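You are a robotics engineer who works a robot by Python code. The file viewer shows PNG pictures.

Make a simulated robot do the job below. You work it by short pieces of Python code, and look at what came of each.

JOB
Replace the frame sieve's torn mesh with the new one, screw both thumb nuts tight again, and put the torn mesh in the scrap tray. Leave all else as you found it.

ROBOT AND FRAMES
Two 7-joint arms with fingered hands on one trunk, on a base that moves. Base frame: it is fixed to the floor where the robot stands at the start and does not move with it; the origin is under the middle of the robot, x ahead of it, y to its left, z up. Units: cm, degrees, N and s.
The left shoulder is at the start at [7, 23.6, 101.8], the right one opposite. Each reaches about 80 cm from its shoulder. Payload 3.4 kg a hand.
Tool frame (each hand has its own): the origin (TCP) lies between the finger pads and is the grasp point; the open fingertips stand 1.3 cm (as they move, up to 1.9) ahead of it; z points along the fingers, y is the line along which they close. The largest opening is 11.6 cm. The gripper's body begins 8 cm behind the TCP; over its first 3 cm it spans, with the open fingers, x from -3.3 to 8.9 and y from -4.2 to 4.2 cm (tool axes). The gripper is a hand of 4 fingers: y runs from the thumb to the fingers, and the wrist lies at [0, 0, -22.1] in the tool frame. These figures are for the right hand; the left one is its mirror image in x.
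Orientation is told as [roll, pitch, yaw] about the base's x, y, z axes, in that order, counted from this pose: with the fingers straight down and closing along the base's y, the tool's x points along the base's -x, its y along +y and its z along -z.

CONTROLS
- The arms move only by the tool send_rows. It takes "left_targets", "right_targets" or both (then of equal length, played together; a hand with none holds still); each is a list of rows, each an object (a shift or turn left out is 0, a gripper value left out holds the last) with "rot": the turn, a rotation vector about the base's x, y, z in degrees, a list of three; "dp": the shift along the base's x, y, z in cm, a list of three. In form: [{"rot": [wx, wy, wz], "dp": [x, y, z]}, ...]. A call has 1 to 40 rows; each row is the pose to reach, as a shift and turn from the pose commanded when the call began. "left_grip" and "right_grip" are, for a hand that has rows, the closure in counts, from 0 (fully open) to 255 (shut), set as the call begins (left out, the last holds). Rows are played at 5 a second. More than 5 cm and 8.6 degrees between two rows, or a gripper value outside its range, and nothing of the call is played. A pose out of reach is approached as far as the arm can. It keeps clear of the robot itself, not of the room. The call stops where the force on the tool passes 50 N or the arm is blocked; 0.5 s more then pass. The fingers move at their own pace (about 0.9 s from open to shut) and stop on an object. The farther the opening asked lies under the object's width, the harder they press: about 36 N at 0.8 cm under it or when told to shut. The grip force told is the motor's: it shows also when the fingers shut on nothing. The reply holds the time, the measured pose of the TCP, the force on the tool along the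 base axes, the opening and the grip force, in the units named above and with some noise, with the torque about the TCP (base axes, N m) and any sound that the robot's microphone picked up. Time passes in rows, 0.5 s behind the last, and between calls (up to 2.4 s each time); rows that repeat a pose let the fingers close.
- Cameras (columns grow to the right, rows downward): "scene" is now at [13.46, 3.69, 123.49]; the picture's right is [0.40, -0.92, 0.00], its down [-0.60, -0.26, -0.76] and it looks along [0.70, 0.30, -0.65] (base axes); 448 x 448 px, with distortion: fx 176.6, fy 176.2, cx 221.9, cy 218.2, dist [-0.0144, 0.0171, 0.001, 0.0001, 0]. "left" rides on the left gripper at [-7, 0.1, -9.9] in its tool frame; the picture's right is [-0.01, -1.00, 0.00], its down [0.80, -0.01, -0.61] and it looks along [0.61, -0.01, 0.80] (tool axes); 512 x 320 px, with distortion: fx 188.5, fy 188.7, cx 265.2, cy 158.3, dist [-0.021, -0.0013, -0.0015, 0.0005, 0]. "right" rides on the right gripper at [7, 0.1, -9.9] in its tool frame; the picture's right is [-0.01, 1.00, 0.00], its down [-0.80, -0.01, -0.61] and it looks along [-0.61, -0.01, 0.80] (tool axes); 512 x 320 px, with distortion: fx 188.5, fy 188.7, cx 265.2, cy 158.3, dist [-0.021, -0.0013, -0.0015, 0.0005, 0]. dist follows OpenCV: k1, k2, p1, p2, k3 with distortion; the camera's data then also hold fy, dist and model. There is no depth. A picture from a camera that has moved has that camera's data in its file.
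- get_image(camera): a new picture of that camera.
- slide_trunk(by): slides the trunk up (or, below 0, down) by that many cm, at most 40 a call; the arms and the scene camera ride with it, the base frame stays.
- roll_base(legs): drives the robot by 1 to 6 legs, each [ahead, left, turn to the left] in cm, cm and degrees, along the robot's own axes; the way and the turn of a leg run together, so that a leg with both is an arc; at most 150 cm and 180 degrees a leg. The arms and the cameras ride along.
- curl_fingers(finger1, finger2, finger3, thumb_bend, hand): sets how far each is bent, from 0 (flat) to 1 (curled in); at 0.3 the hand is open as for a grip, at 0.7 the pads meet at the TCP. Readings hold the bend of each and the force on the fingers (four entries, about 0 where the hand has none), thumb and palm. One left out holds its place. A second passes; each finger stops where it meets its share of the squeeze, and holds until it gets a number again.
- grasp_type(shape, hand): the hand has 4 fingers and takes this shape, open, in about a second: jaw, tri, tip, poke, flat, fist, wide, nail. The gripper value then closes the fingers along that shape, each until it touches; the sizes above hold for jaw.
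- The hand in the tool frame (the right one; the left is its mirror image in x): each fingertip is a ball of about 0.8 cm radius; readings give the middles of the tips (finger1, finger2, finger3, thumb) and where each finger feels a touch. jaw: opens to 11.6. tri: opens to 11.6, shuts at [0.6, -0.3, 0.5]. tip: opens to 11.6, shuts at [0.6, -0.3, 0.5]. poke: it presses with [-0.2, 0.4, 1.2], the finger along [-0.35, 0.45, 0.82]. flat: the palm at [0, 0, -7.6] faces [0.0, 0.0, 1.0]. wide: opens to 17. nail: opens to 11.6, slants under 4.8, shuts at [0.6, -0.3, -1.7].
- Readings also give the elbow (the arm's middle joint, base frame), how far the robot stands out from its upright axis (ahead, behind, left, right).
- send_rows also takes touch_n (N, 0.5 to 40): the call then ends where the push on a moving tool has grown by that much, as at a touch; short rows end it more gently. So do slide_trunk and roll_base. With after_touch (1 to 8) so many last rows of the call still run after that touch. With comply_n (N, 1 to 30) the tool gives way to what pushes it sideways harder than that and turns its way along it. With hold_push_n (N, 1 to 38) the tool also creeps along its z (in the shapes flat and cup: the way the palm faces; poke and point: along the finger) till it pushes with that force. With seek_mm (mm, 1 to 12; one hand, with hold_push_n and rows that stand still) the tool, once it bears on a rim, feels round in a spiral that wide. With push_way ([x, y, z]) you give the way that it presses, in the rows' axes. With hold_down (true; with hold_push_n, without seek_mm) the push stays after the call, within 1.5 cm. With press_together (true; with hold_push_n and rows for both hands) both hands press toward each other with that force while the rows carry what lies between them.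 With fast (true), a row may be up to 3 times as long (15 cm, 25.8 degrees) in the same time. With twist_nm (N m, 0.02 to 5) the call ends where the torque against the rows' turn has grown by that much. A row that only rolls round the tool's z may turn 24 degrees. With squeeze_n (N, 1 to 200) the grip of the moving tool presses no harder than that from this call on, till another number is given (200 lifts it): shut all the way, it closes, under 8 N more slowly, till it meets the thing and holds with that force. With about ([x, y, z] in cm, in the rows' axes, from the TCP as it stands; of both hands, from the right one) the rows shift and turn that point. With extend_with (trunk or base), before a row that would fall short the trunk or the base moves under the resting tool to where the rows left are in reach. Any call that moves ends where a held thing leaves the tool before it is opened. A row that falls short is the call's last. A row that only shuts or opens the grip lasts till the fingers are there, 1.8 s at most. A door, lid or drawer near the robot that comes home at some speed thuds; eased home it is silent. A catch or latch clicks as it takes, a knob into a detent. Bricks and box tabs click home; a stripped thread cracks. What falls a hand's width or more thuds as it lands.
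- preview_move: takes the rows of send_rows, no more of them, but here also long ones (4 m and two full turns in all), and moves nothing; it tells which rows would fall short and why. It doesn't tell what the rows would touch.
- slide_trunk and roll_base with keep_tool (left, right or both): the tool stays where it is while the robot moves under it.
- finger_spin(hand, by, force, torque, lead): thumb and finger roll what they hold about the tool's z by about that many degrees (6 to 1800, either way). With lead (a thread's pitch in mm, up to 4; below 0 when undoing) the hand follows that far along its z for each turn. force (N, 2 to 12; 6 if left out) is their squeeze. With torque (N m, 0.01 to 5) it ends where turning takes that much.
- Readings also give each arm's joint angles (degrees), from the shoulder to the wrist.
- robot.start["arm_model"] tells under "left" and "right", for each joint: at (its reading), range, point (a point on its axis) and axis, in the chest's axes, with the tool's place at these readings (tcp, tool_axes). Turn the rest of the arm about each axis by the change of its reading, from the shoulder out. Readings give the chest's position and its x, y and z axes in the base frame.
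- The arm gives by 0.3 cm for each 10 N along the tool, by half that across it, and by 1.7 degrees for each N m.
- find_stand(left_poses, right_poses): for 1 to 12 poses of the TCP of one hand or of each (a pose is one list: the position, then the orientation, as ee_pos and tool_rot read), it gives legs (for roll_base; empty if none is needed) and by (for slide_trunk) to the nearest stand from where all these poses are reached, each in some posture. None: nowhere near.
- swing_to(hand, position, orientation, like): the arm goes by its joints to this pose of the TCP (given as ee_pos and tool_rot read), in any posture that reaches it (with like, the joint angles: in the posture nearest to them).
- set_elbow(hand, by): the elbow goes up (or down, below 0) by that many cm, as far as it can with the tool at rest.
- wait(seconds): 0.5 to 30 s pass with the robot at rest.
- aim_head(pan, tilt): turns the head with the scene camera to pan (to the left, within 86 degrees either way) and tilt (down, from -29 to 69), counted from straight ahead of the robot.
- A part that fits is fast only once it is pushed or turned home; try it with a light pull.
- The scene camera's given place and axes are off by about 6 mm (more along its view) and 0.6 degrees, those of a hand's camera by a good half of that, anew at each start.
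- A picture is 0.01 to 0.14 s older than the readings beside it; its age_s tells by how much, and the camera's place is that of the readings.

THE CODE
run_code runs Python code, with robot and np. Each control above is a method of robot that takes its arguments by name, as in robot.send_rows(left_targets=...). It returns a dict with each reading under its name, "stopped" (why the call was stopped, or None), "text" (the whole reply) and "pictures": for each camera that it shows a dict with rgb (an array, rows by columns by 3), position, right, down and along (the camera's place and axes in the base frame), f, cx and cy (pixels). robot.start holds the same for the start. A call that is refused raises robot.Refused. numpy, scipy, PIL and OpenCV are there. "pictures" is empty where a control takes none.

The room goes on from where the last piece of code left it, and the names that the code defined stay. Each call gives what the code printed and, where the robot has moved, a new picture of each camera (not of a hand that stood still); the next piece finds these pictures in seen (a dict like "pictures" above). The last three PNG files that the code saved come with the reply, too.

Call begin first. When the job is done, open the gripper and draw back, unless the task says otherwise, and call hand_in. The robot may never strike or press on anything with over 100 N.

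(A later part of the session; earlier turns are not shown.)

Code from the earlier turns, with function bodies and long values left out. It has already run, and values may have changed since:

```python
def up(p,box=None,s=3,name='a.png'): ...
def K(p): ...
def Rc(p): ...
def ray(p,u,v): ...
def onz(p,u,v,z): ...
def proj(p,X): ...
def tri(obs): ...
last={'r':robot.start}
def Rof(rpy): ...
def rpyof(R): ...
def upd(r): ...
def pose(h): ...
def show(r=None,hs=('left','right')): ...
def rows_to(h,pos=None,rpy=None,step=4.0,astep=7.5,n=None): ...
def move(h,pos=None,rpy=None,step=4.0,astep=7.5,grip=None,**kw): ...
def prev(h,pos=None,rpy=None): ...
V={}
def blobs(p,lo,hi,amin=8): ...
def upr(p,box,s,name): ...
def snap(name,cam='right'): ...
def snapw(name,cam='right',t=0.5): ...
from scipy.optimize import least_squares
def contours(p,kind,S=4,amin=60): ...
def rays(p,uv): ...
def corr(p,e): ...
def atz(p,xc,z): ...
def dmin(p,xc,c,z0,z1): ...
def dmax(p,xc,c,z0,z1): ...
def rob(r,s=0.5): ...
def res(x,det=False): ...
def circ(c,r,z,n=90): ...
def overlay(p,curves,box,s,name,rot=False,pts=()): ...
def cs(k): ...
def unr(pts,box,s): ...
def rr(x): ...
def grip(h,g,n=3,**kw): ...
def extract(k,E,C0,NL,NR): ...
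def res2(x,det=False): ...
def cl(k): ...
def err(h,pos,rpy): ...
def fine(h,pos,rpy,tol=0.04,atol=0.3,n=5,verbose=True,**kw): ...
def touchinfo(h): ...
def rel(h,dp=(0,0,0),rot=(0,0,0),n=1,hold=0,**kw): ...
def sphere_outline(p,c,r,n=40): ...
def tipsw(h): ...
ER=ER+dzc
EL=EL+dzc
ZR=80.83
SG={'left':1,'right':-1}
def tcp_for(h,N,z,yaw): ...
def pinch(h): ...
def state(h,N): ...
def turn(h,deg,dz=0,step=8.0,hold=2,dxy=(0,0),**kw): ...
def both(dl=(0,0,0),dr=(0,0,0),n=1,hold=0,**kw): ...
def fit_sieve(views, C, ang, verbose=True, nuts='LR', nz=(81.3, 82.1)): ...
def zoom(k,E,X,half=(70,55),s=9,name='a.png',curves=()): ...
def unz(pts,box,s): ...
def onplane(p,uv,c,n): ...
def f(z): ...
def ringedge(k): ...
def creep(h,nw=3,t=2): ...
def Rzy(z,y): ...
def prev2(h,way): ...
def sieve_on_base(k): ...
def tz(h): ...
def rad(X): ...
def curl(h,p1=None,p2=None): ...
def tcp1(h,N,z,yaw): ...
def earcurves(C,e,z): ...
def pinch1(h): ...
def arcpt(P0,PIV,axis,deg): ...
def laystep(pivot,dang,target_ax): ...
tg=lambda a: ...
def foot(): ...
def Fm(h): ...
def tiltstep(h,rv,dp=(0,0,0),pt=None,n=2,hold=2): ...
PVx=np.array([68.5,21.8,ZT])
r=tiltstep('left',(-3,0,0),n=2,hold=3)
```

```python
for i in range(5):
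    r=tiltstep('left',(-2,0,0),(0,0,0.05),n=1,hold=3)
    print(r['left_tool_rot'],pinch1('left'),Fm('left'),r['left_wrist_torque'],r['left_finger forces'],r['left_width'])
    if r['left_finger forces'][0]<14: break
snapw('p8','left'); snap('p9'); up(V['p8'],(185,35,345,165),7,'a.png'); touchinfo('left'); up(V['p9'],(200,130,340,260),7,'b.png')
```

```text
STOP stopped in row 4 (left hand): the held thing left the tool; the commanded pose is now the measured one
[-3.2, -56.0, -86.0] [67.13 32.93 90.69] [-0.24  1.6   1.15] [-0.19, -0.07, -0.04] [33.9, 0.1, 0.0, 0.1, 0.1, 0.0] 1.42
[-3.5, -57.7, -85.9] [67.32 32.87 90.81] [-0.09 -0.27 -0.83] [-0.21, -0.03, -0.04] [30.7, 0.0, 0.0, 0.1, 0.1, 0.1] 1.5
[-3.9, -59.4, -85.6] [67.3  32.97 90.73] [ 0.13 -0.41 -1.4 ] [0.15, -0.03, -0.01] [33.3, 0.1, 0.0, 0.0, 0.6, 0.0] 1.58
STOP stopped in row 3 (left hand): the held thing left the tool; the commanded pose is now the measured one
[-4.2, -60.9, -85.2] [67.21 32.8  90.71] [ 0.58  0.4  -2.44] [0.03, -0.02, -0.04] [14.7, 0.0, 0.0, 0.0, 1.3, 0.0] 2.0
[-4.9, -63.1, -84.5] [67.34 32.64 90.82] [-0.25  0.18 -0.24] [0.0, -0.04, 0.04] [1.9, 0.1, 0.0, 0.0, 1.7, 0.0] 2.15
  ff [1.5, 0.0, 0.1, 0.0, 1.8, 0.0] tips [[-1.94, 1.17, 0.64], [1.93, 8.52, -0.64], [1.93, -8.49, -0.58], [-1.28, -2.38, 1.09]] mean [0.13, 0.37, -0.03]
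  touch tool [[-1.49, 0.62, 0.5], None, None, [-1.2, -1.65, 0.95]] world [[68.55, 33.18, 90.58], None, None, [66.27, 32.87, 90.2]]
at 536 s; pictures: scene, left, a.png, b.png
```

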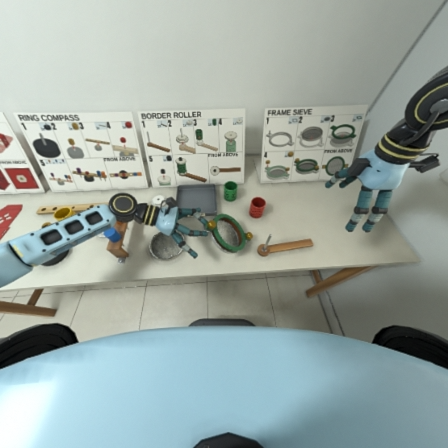

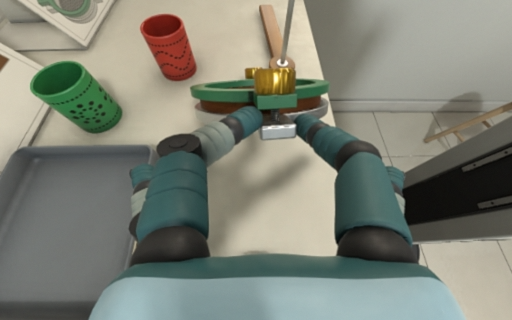

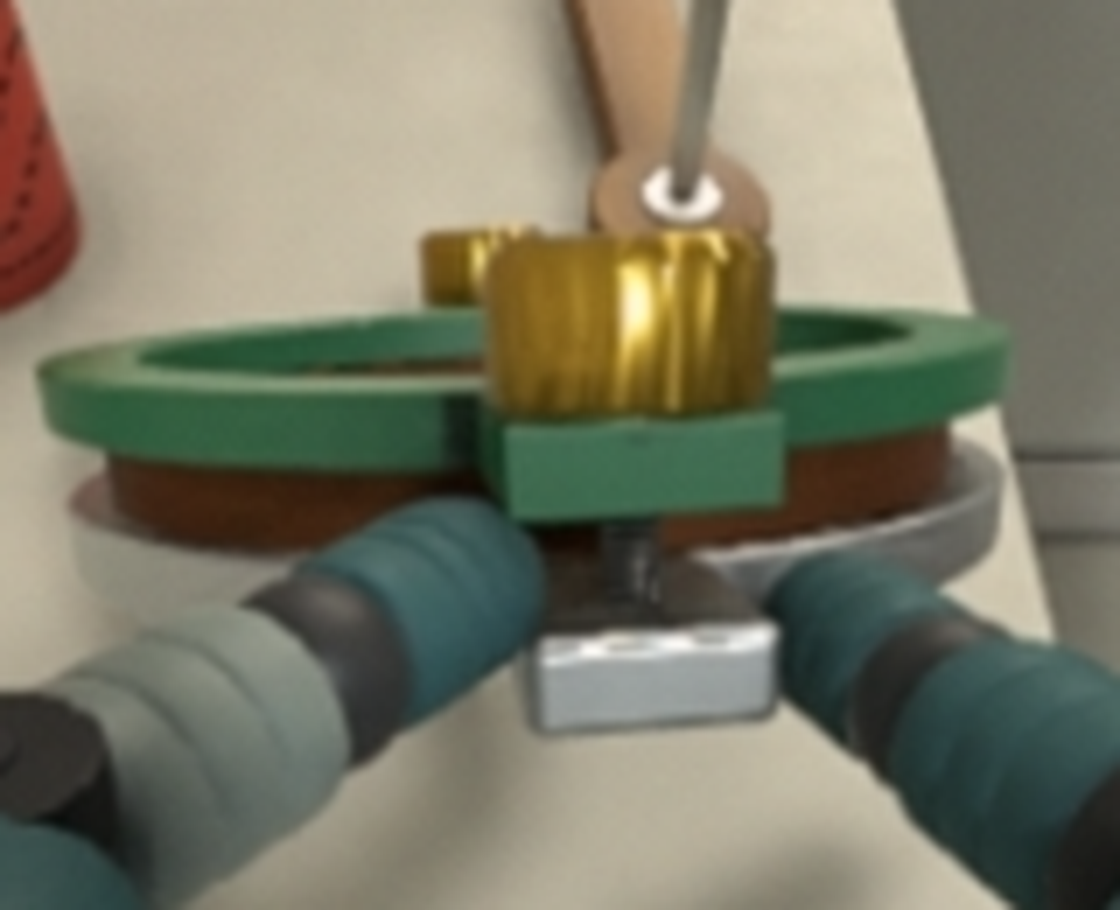

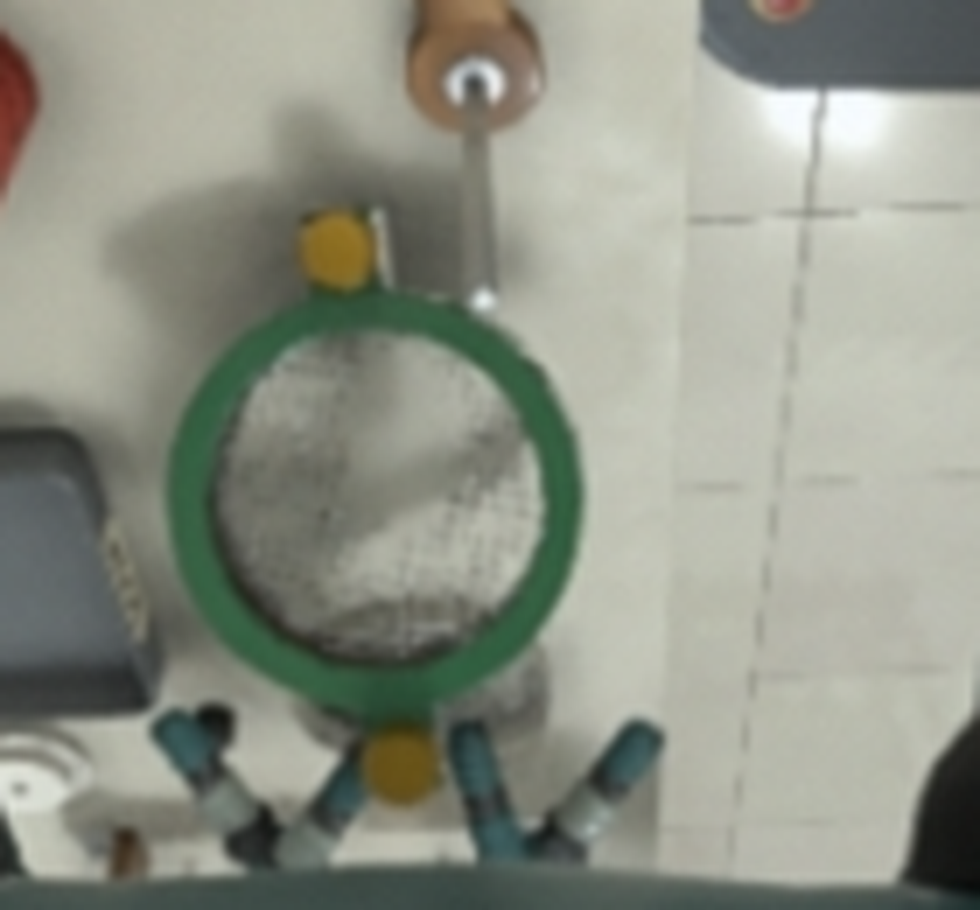

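```python
r=upd(robot.curl_fingers(hand='left',thumb_bend=0.635)); touchinfo('left')
for i in range(10):
    r=tiltstep('left',(2.5,0,0),(0,-0.03,-0.03),n=1,hold=2)
    print(r['left_tool_rot'],pinch1('left'),Fm('left'),r['left_wrist_torque'],r['left_finger forces'],r['left_width'],r['left_fingertips'][0],r['left_fingertips'][3])
    if max(r['left_finger forces'])>14 or max(r['left_finger forces'])<0.4: break
snapw('p8','left'); snap('p9'); up(V['p8'],(185,35,345,165),7,'a.png'); up(V['p9'],(200,130,340,260),7,'b.png')
```

```text
ff [0.0, 0.1, 0.0, 0.0, 0.0, 0.1] tips [[-1.94, 1.17, 0.64], [1.93, 8.52, -0.64], [1.93, -8.49, -0.58], [-1.75, -1.9, 0.52]] mean [0.0, 0.09, -0.16]
[-3.6, -60.6, -85.9] [67.55 32.83 90.85] [-0.23  0.06 -0.19] [-0.01, 0.01, 0.0] [0.0, 0.0, 0.0, 0.0, 0.0, 0.1] 1.62 [-1.94, 1.17, 0.64] [-1.91, -1.93, 0.45]
at 539 s; pictures: scene, left, a.png, b.png
```

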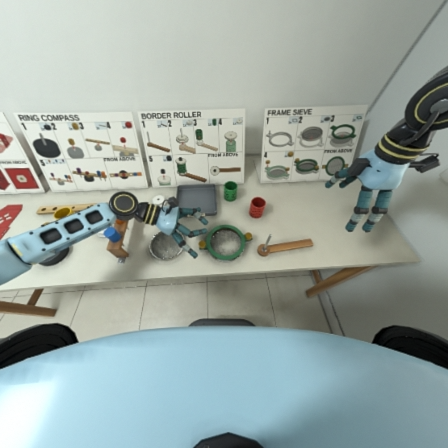

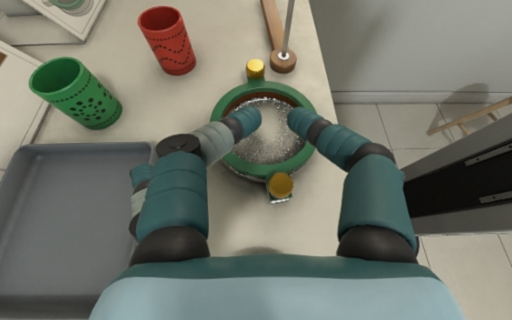

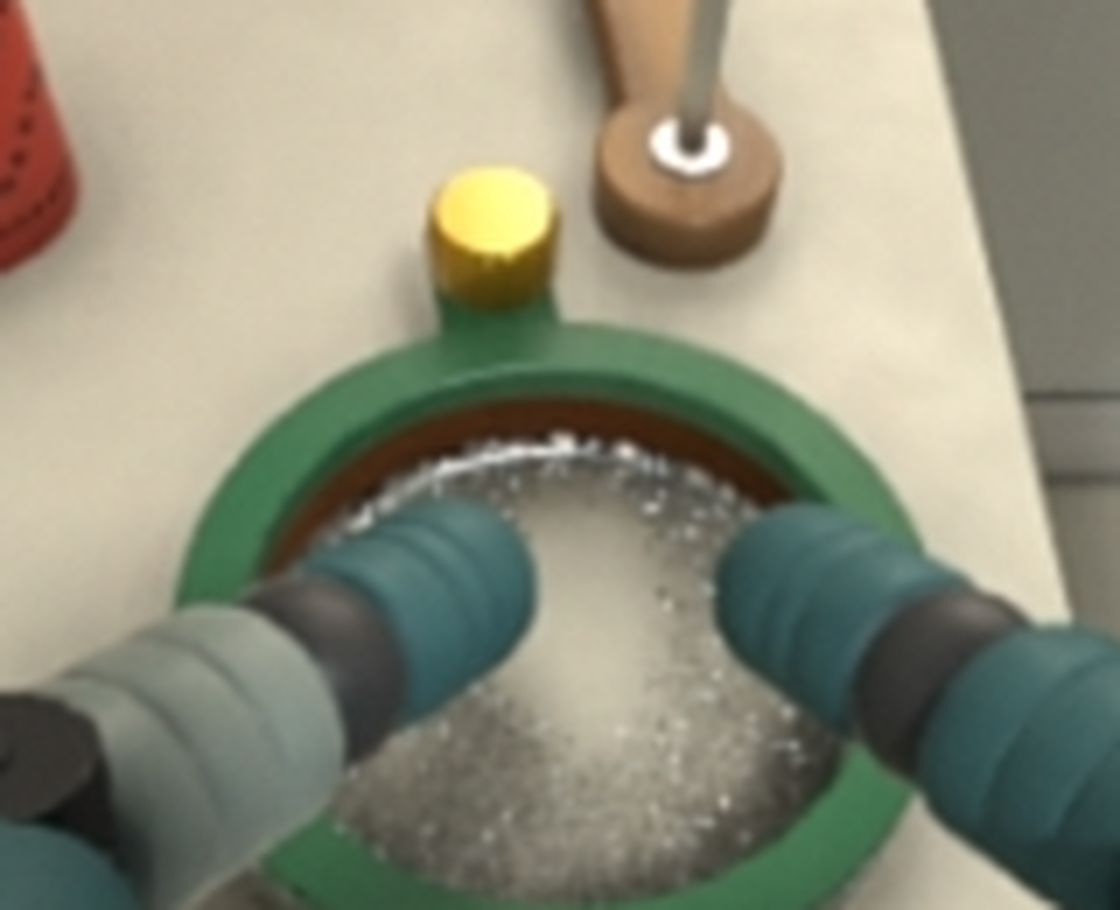

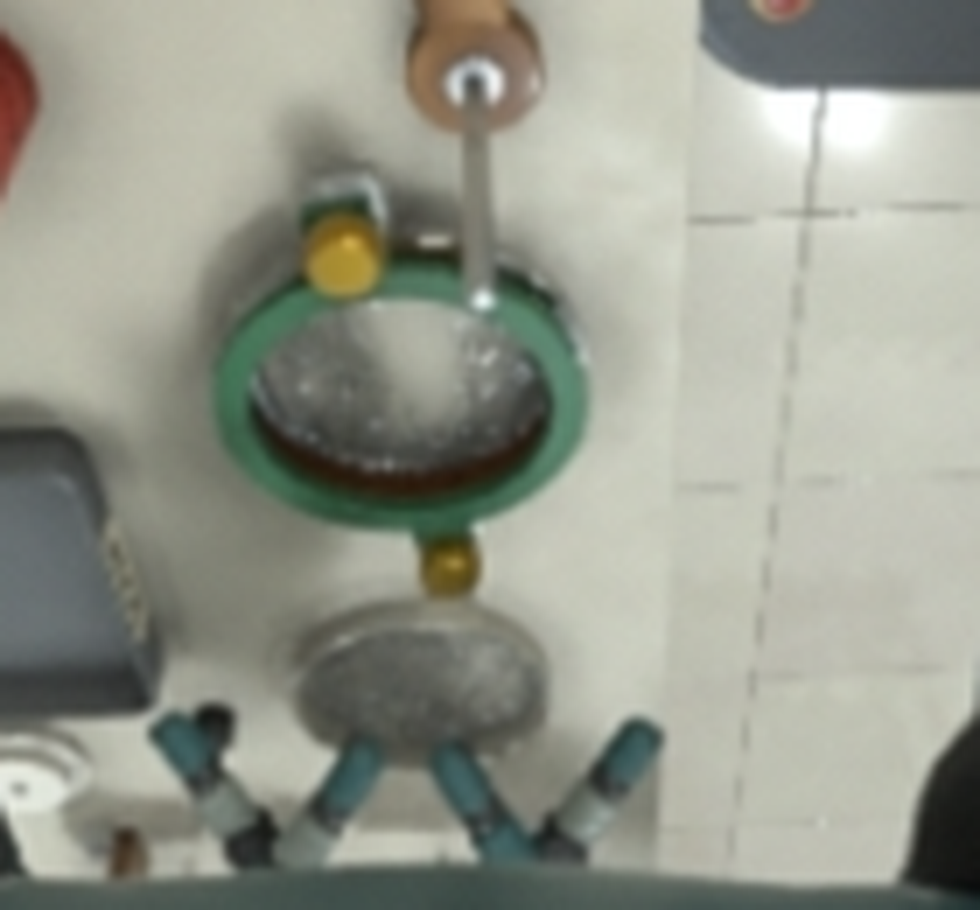

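```python
r=move('left',[67,36,96],[0,-30,-88]); 
r=upd(robot.grasp_type(shape='jaw',hand='left'))
r=move('left',[67,33,93],[0,0,-90]); show(r,['left']); snapw('q0','left')
r=move('left',[66,30,91],[0,0,-180]); show(r,['left']); snapw('q1','left')
r=move('left',[66,32,90],[0,0,-260]); show(r,['left']); snapw('q2','left')
q,(C,NL,NR)=fit_sieve([('q0',EL),('q1',EL),('q2',EL)],np.array([68.2,28.2]),11)
def sieve_curves(): return [circ(NL,1.28,82.3,30),circ(NR,1.28,82.3,30),circ(C,6.93,ZR),circ(C,5.57,ZR)]
overlay(cl('q1'),sieve_curves(),(140,20,400,190),5,'a.png')
```

```text
t 542.6 stopped None
  left [66.99, 33.04, 93.06] [0.0, 0.0, -90.1] F [-0.4, -0.1, 1.3] T [0.02, 0.05, 0.03] w 11.57 gf 0.2 J [76.2, 30.4, -80.5, 111.1, 79.6, -96.3, 79.1]
t 546.3 stopped None
  left [66.01, 30.1, 91.07] [-0.1, -0.3, -179.9] F [0.2, -0.7, -0.4] T [-0.01, -0.02, -0.01] w 11.57 gf 0.1 J [78.3, 25.2, -86.4, 108.6, 79.5, -92.0, -7.0]
t 549.5 stopped None
  left [66.01, 32.06, 89.99] [0.2, 0.0, 99.8] F [0.1, -0.6, 0.3] T [-0.01, 0.0, -0.01] w 11.57 gf 0.0 J [80.1, 29.0, -90.4, 110.8, 80.2, -88.2, -88.2]
fit [68.04 27.89 10.36] n 470 mad 0.102 L [66.54 36.1 ] R [69.54 19.68]
at 550 s; pictures: scene, left, a.png
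```

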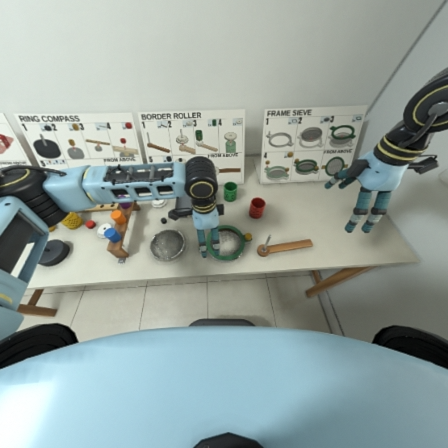

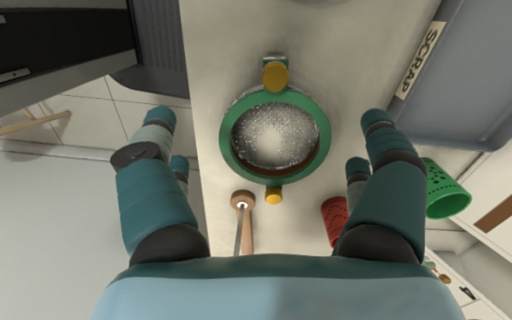

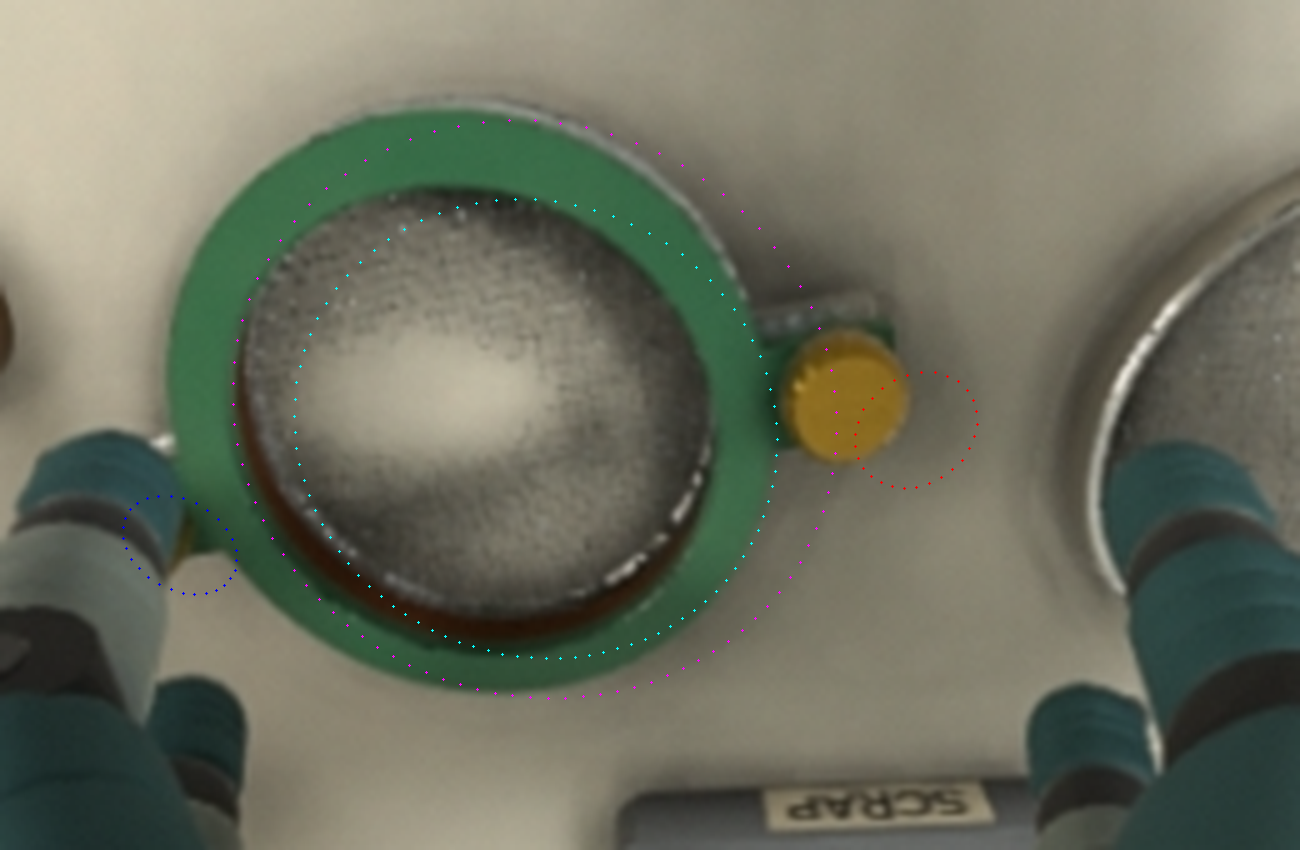

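```python
q,(C,NL,NR)=fit_sieve([('q0',EL),('q1',EL),('q2',EL)],np.array([67.8,26.4]),10.5)
for k in ('q0','q1','q2'): fit_sieve([(k,EL)],C,q[2])
ANG=q[2]; AX=(NL-NR)/np.linalg.norm(NL-NR)
overlay(cl('q1'),sieve_curves(),(140,20,400,190),5,'a.png'); overlay(cl('q2'),sieve_curves(),(200,40,350,220),6,'b.png')
print('pin dist',np.linalg.norm(NR-[65.29,12.64]))
```

```text
fit [67.94 26.46 12.16] n 1682 mad 0.045 L [66.18 34.62] R [69.69 18.3 ]
fit [67.95 26.43 12.33] n 496 mad 0.039 L [66.17 34.58] R [69.73 18.28]
fit [67.89 26.42 12.48] n 620 mad 0.03 L [66.09 34.57] R [69.7  18.27]
fit [68.   26.53 12.09] n 581 mad 0.043 L [66.25 34.69] R [69.75 18.37]
pin dist 7.172864246849867
at 550 s; pictures: a.png, b.png
```

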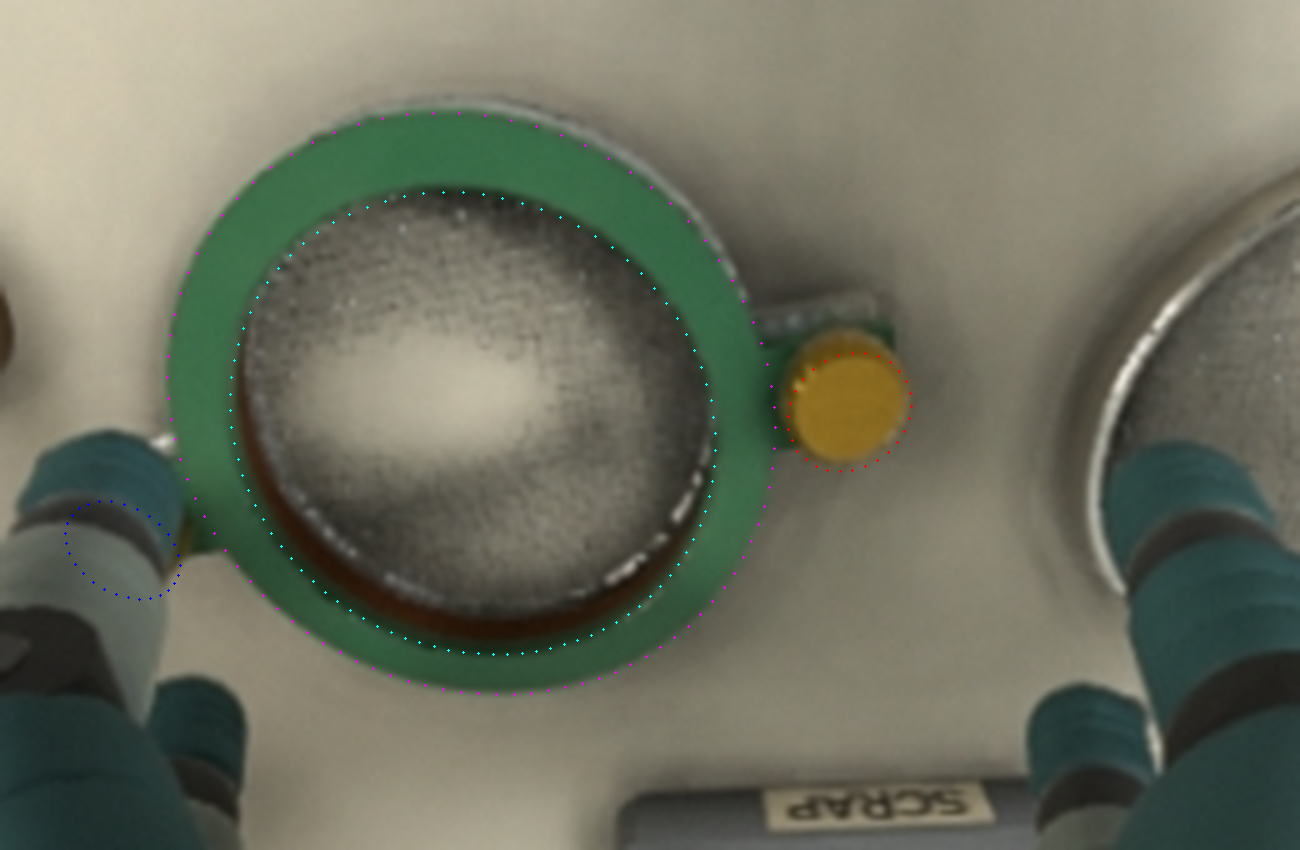

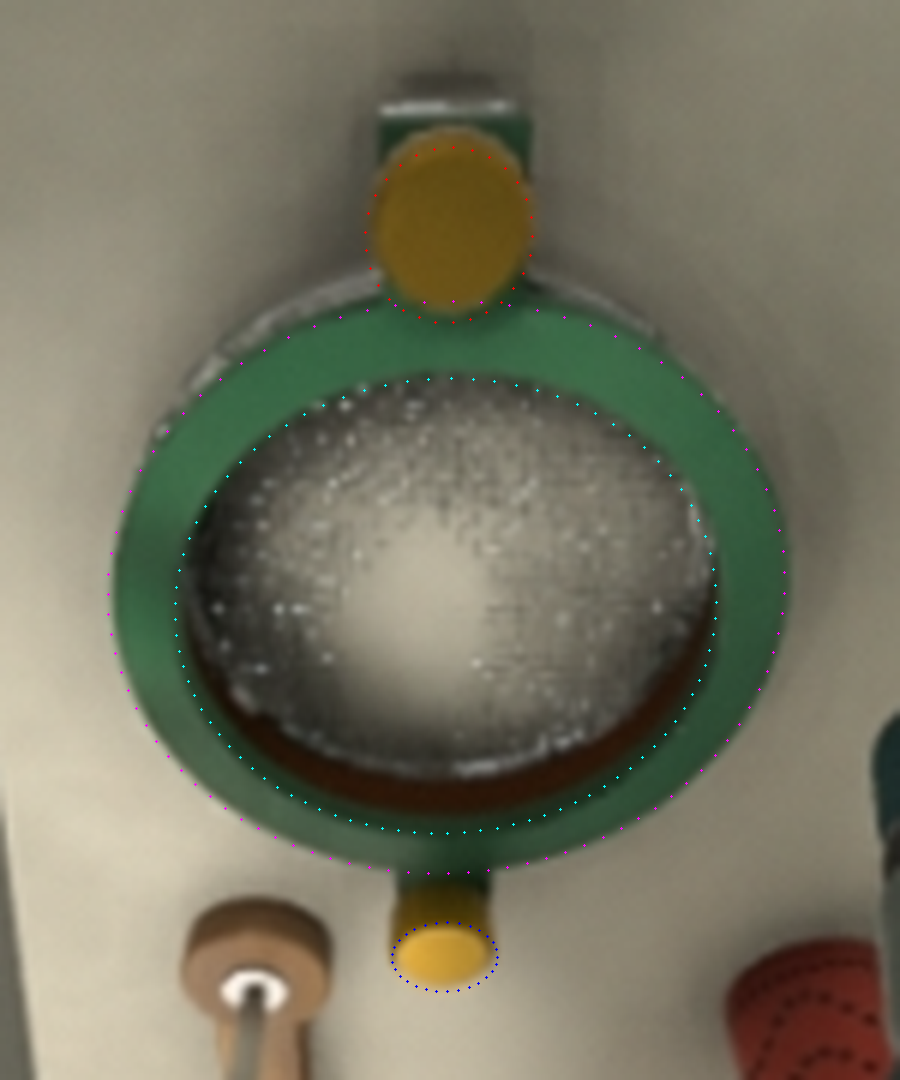

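```python
r=move('left',[65,42,92],[0,0,100],grip=165)
YR=90+ANG
PE=C-8.45*AX
r=grip('right',165,n=2,squeeze_n=10)
T=tcp_for('right',PE,94,YR); r=move('right',T+[1,0,2],[0,0,YR],step=3); show(r)
T=tcp_for('right',PE,84,YR); r=move('right',T,[0,0,YR],step=1.5); snapw('s0')
T=tcp_for('right',PE,80.88,YR); r=move('right',T,[0,0,YR],step=0.7); fine('right',T,[0,0,YR],tol=0.1,atol=0.6,n=3,verbose=False); snapw('s1'); show(); touchinfo('right'); print(pinch('right'),PE)
p=cs('s1'); overlay(p,sieve_curves()+[earcurves(C,-AX,ZR)],(185,90,345,230),7,'a.png')
```

```text
t 556.0 stopped None
  left [64.87, 42.18, 91.93] [0.0, 0.6, 99.8] F [0.5, -0.1, 0.1] T [0.03, -0.01, 0.0] w 4.0 gf 0.0 J [83.1, 51.3, -89.4, 124.4, 83.5, -87.9, -96.9]
  right [71.17, 16.5, 96.14] [-0.1, 0.0, 102.1] F [-0.1, -0.3, 0.0] T [0.02, -0.03, -0.03] w 4.11 gf 0.1 J [114.6, 33.2, -116.7, 106.8, -73.6, 72.6, 54.4]
t 561.0 stopped None
  left [64.87, 42.18, 91.94] [0.0, 0.6, 99.8] F [-0.3, -0.5, 0.9] T [-0.01, -0.01, 0.02] w 4.0 gf 0.1 J [83.0, 51.3, -89.5, 124.4, 83.4, -87.8, -96.9]
  right [70.08, 16.38, 80.91] [0.2, 0.2, 102.5] F [-0.1, -0.1, 0.1] T [0.0, 0.01, 0.0] w 4.11 gf 0.0 J [98.4, 27.4, -126.6, 101.8, -88.9, 56.7, 59.2]
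  ff [0.0, 0.1, 0.0, 0.0, 0.0, 0.0] tips [[1.92, 2.77, 0.43], [-1.91, 2.78, 0.43], [-1.96, -2.84, 0.45], [1.88, -2.85, 0.31]] mean [0.56, -0.19, 0.25]
[69.7  18.24 80.46] [69.72 18.2 ]
at 561 s; pictures: scene, right, left, a.png
```

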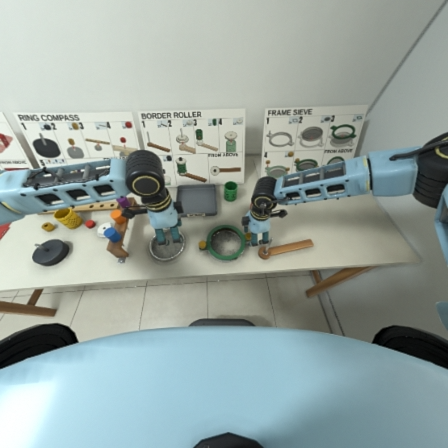

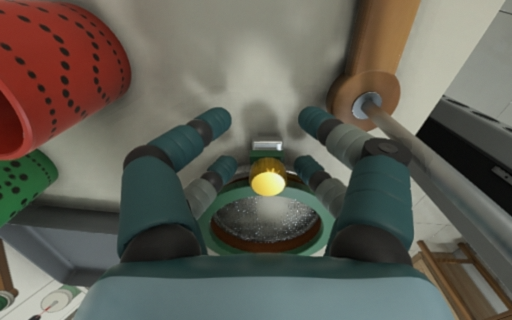

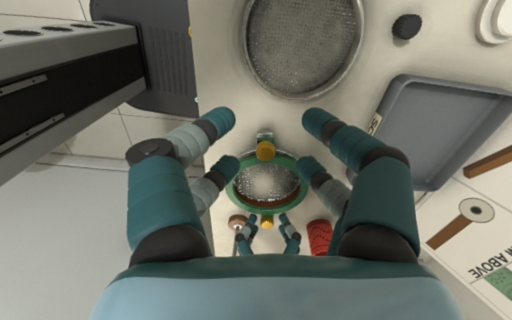

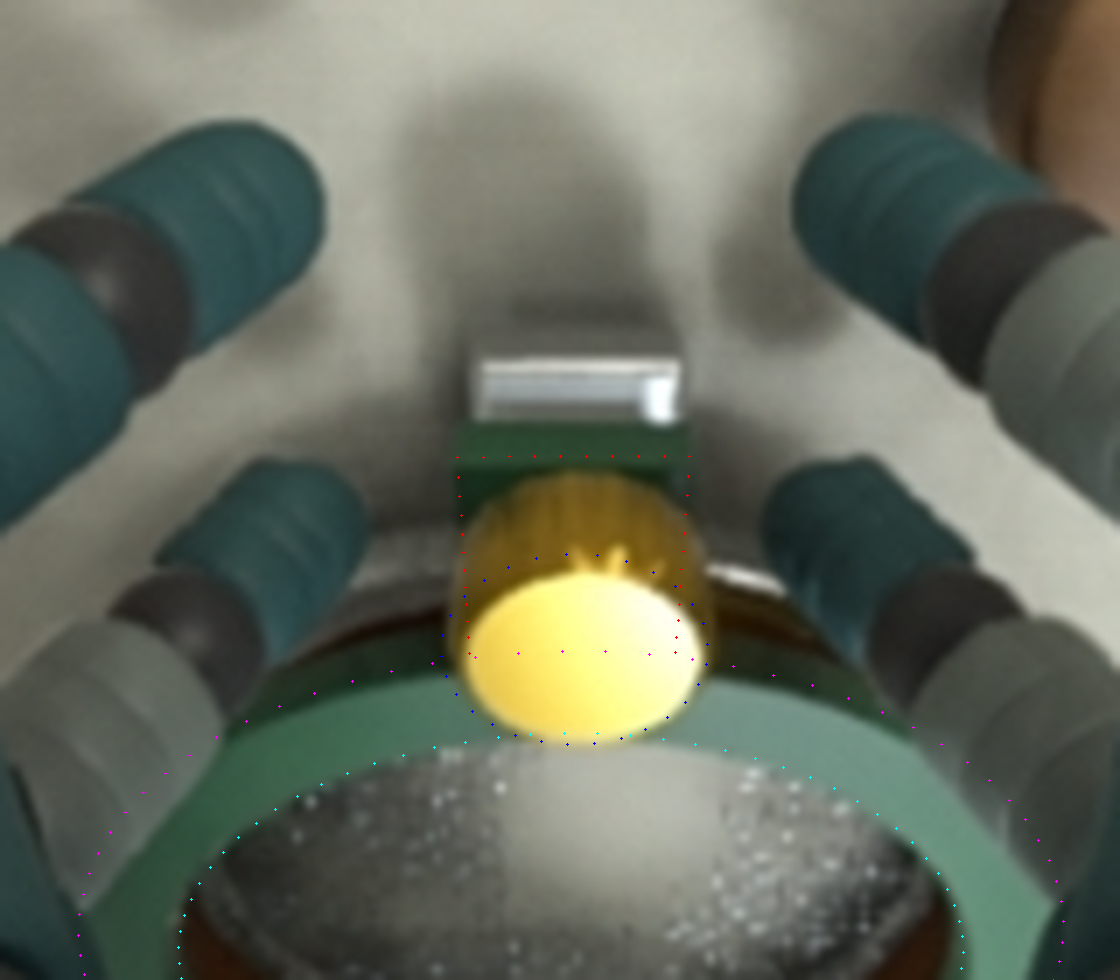

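```python
p=cs('s1'); print('pin base',onz(p,369,106,79.5), 'earlier',onz(cs('p9'),200+476/7-.5,130+88/7-.5,79.5), onz(cs('d5'),150+745/5-.5,762/5-.5,79.5))
pp,R=pose('right'); print('pin in tool',R.T@(np.array([65.29,12.64,85])-pp))
pin=np.c_[np.full(30,65.29),np.full(30,12.64),np.linspace(79.5,89.7,30)]
overlay(p,[pin],(300,50,512,300),4,'a.png')
up(snap('sc','scene'),(220,160,320,280),9,'b.png')
```

```text
pin base [64.   12.72 79.5 ] earlier [65.29 13.12 79.5 ] [65.25 12.56 79.5 ]
pin in tool [ 2.63  5.5  -4.06]
at 561 s; pictures: a.png, b.png
```

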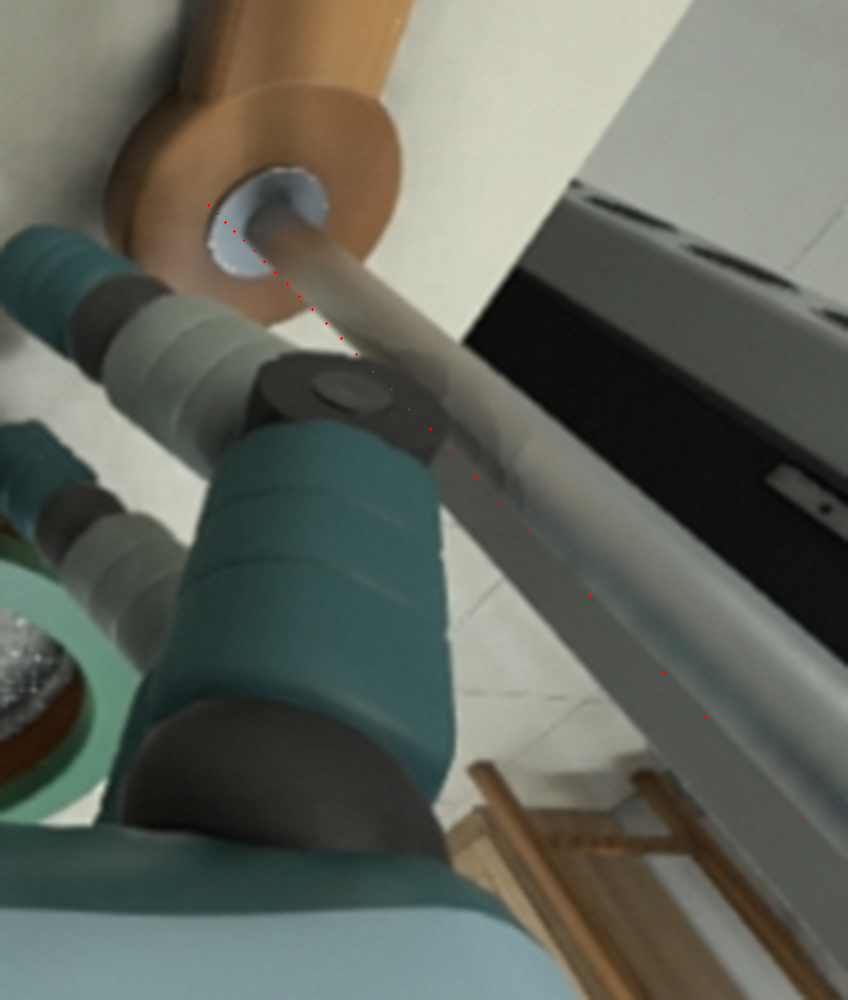

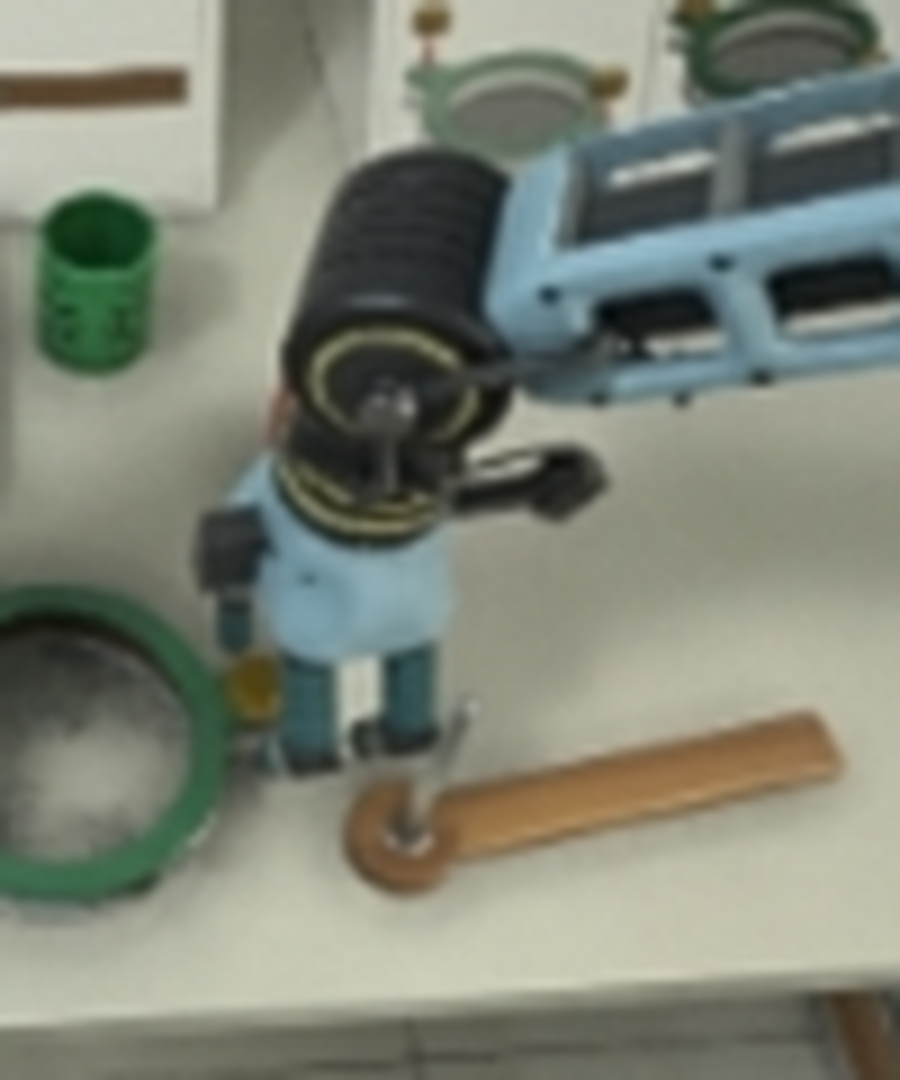

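```python
PIN=np.array([64.0,12.7])
r=grip('right',255,n=8,squeeze_n=9); show(r,['right']); touchinfo('right')
r=rel('right',[-0.3,3.5,0.03],n=10,hold=3); show(r,['right']); touchinfo('right')
snapw('s2','left'); snap('s3')
q,(C,NL,NR)=fit_sieve([('s2',EL),('s3',ER)],C+[-0.3,3.5],ANG); ANG=q[2]; AX=(NL-NR)/np.linalg.norm(NL-NR)
overlay(cs('s3'),sieve_curves(),(185,90,345,250),6,'a.png'); overlay(cl('s2'),sieve_curves(),(200,90,340,240),6,'b.png')
```

```text
t 567.5 stopped None
  right [70.17, 16.35, 80.81] [0.1, 0.3, 102.5] F [0.4, -0.5, -2.0] T [-0.04, -0.08, 0.0] w 0.53 gf 8.9 J [98.3, 27.3, -126.6, 101.8, -89.1, 56.6, 59.3]
  ff [0.1, 7.8, 7.6, 0.1, 0.1, 0.1] tips [[1.89, 0.49, 0.54], [-1.88, 1.88, 0.37], [-1.86, -1.59, 0.34], [1.93, -0.59, 0.45]] mean [-0.1, 0.06, -1.09]
  touch tool [None, [-1.82, 1.37, 0.18], [-1.93, -1.11, 0.41], None] world [None, [68.44, 17.83, 80.62], [70.84, 18.47, 80.39], None]
t 570.2 stopped None
  right [69.94, 20.0, 80.78] [0.1, 0.3, 102.5] F [-0.8, -0.2, -1.4] T [-0.04, -0.04, -0.02] w 0.53 gf 9.0 J [96.8, 21.5, -124.4, 99.0, -88.4, 57.7, 62.6]
  ff [0.0, 7.9, 7.5, 0.0, 0.1, 0.1] tips [[1.89, 0.49, 0.54], [-1.88, 1.88, 0.37], [-1.86, -1.59, 0.34], [1.93, -0.59, 0.45]] mean [-0.04, -0.99, -1.81]
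  touch tool [None, [-1.82, 1.41, 0.23], [-1.92, -1.12, 0.41], None] world [None, [68.17, 21.47, 80.54], [70.62, 22.11, 80.36], None]
fit [67.55 29.97 12.13] n 596 mad 0.064 L [65.79 38.13] R [69.3  21.81]
at 571 s; pictures: scene, right, a.png, b.png
```

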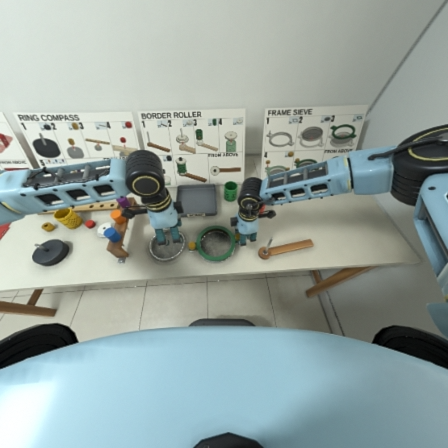

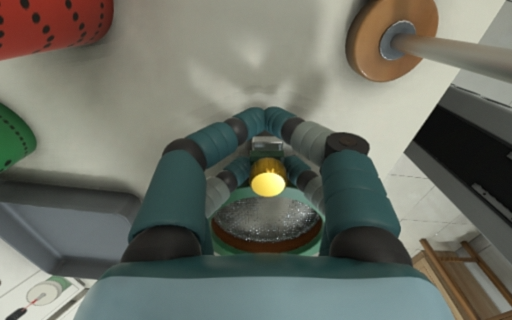

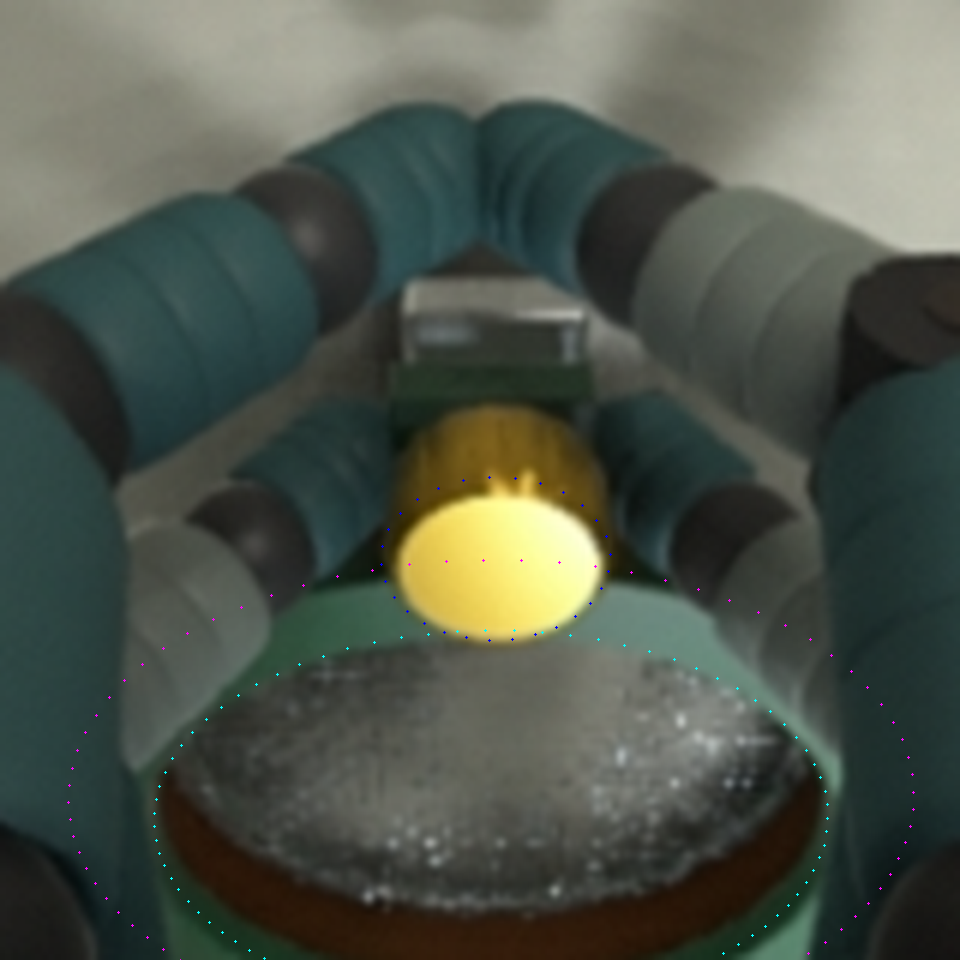

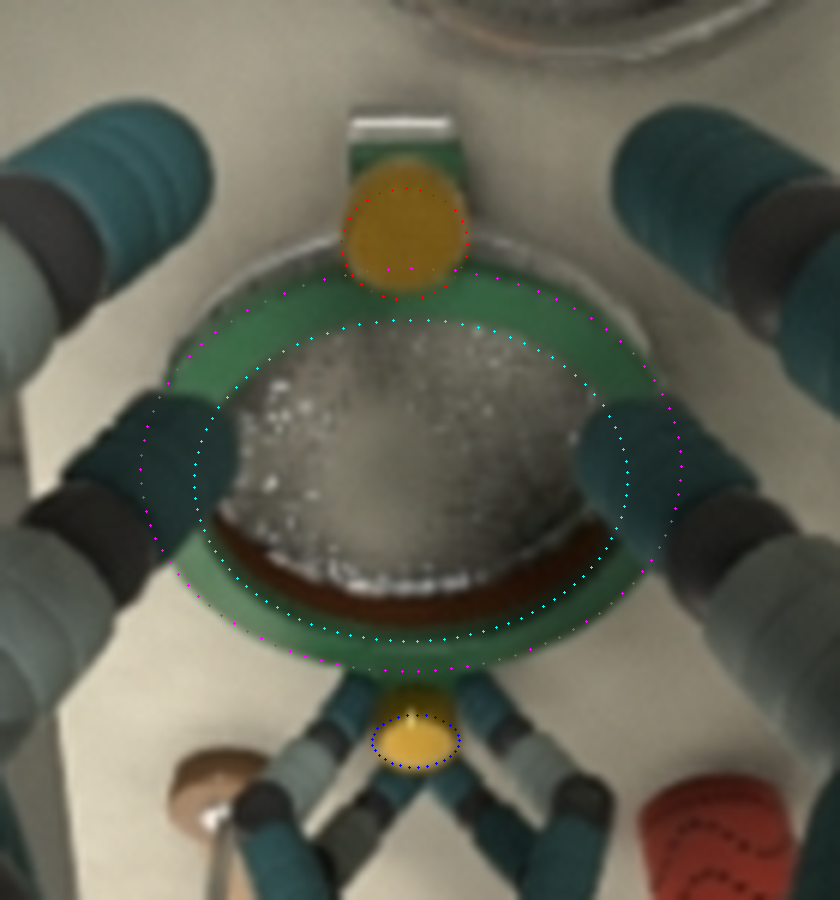

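```python
r=rel('right',[0,0,-0.08],hold=2); print(Fm('right'))
Y0=62
T=tcp_for('left',NL,85,Y0); r=move('left',T,[0,0,Y0],grip=168,step=2)
T=tcp_for('left',NL,82.25,Y0); r=move('left',T,[0,0,Y0],step=0.8); fine('left',T,[0,0,Y0],tol=0.07,atol=0.5,n=6,verbose=False); show(); print(pinch('left'))
def nut_in_tool(h,name='nt',z0=81.3,z1=82.1,guess=None):
    # fit the nut's outline in the hand camera; returns world xy
    p=snap(name,h); p=corr(p,EL if h=='left' else ER); c=np.array(guess if guess is not None else pinch(h)[:2],float)
    cs_=contours(p,'yellow'); 
    if not cs_: return None
    yc=rays(p,np.vstack(cs_)[::2])
    for gate in (0.9,0.5,0.3,0.2):
        sel=yc[np.abs(dmin(p,yc,c,z0,z1)-1.22)<gate]
        if len(sel)<10: return None
        c=least_squares(lambda c:dmin(p,sel,c,z0,z1)-1.22,c,loss='soft_l1',f_scale=0.05).x
    return c
print('nut',nut_in_tool('left'),NL)
r=grip('left',255,n=7,squeeze_n=14); state('left',NL); print('nut',nut_in_tool('left'))
def off(h,N):
    p,R=pose(h); return (R.T@(np.r_[N,p[2]]-p))[:2]-[SG[h]*1.9,0]
for i in range(6):
    turn('left',4,step=2,hold=3); state('left',NL); n_=nut_in_tool('left'); o=off('left',n_); print('   nut',n_,'off',o)
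    if abs(o[0])>0.4: break
up(V['nt'],(185,90,345,230),6,'a.png')
```

```text
[ 0.14 -0.5  -2.11]
t 578.4 stopped None
  left [66.85, 39.83, 82.1] [0.3, -0.1, 62.5] F [-0.3, -0.9, 0.0] T [-0.03, 0.02, 0.05] w 3.87 gf 0.0 J [75.4, 42.0, -98.3, 112.2, 72.7, -77.8, -134.8]
  right [69.95, 19.99, 80.78] [0.1, 0.3, 102.5] F [-0.1, -0.4, -1.5] T [-0.04, -0.04, 0.01] w 0.53 gf 8.5 J [96.8, 21.5, -124.4, 99.1, -88.4, 57.7, 62.7]
[65.94 38.16 81.61]
nut [65.71 37.88] [65.79 38.13]
t581 yaw 62.3 pinch [65.91 38.19 81.72] F [-0.07  0.13 -0.53] Tz 0.013 ff [12.5, 12.2] Fo [ 0.02 -0.22 -1.9 ]  
nut [65.7  37.84]
t582 yaw 65.7 pinch [65.94 38.16 81.84] F [-0.32  0.31 -0.46] Tz -0.101 ff [12.9, 12.4] Fo [ 0.65 -0.43 -2.  ]  
   nut [65.81 37.95] off [0.25 0.05]
t584 yaw 69.7 pinch [65.92 38.02 81.85] F [-0.86  1.09 -1.34] Tz -0.107 ff [13.4, 11.7] Fo [ 0.72 -1.08 -2.06]  
   nut [65.72 37.88] off [0.2  0.17]
t585 yaw 73.9 pinch [65.88 38.21 81.8 ] F [-0.49  2.47 -0.55] Tz -0.014 ff [12.7, 10.4] Fo [ 0.79 -2.19 -2.  ]  
   nut [65.64 37.83] off [0.44 0.2 ]
at 585 s; pictures: scene, left, a.png
```

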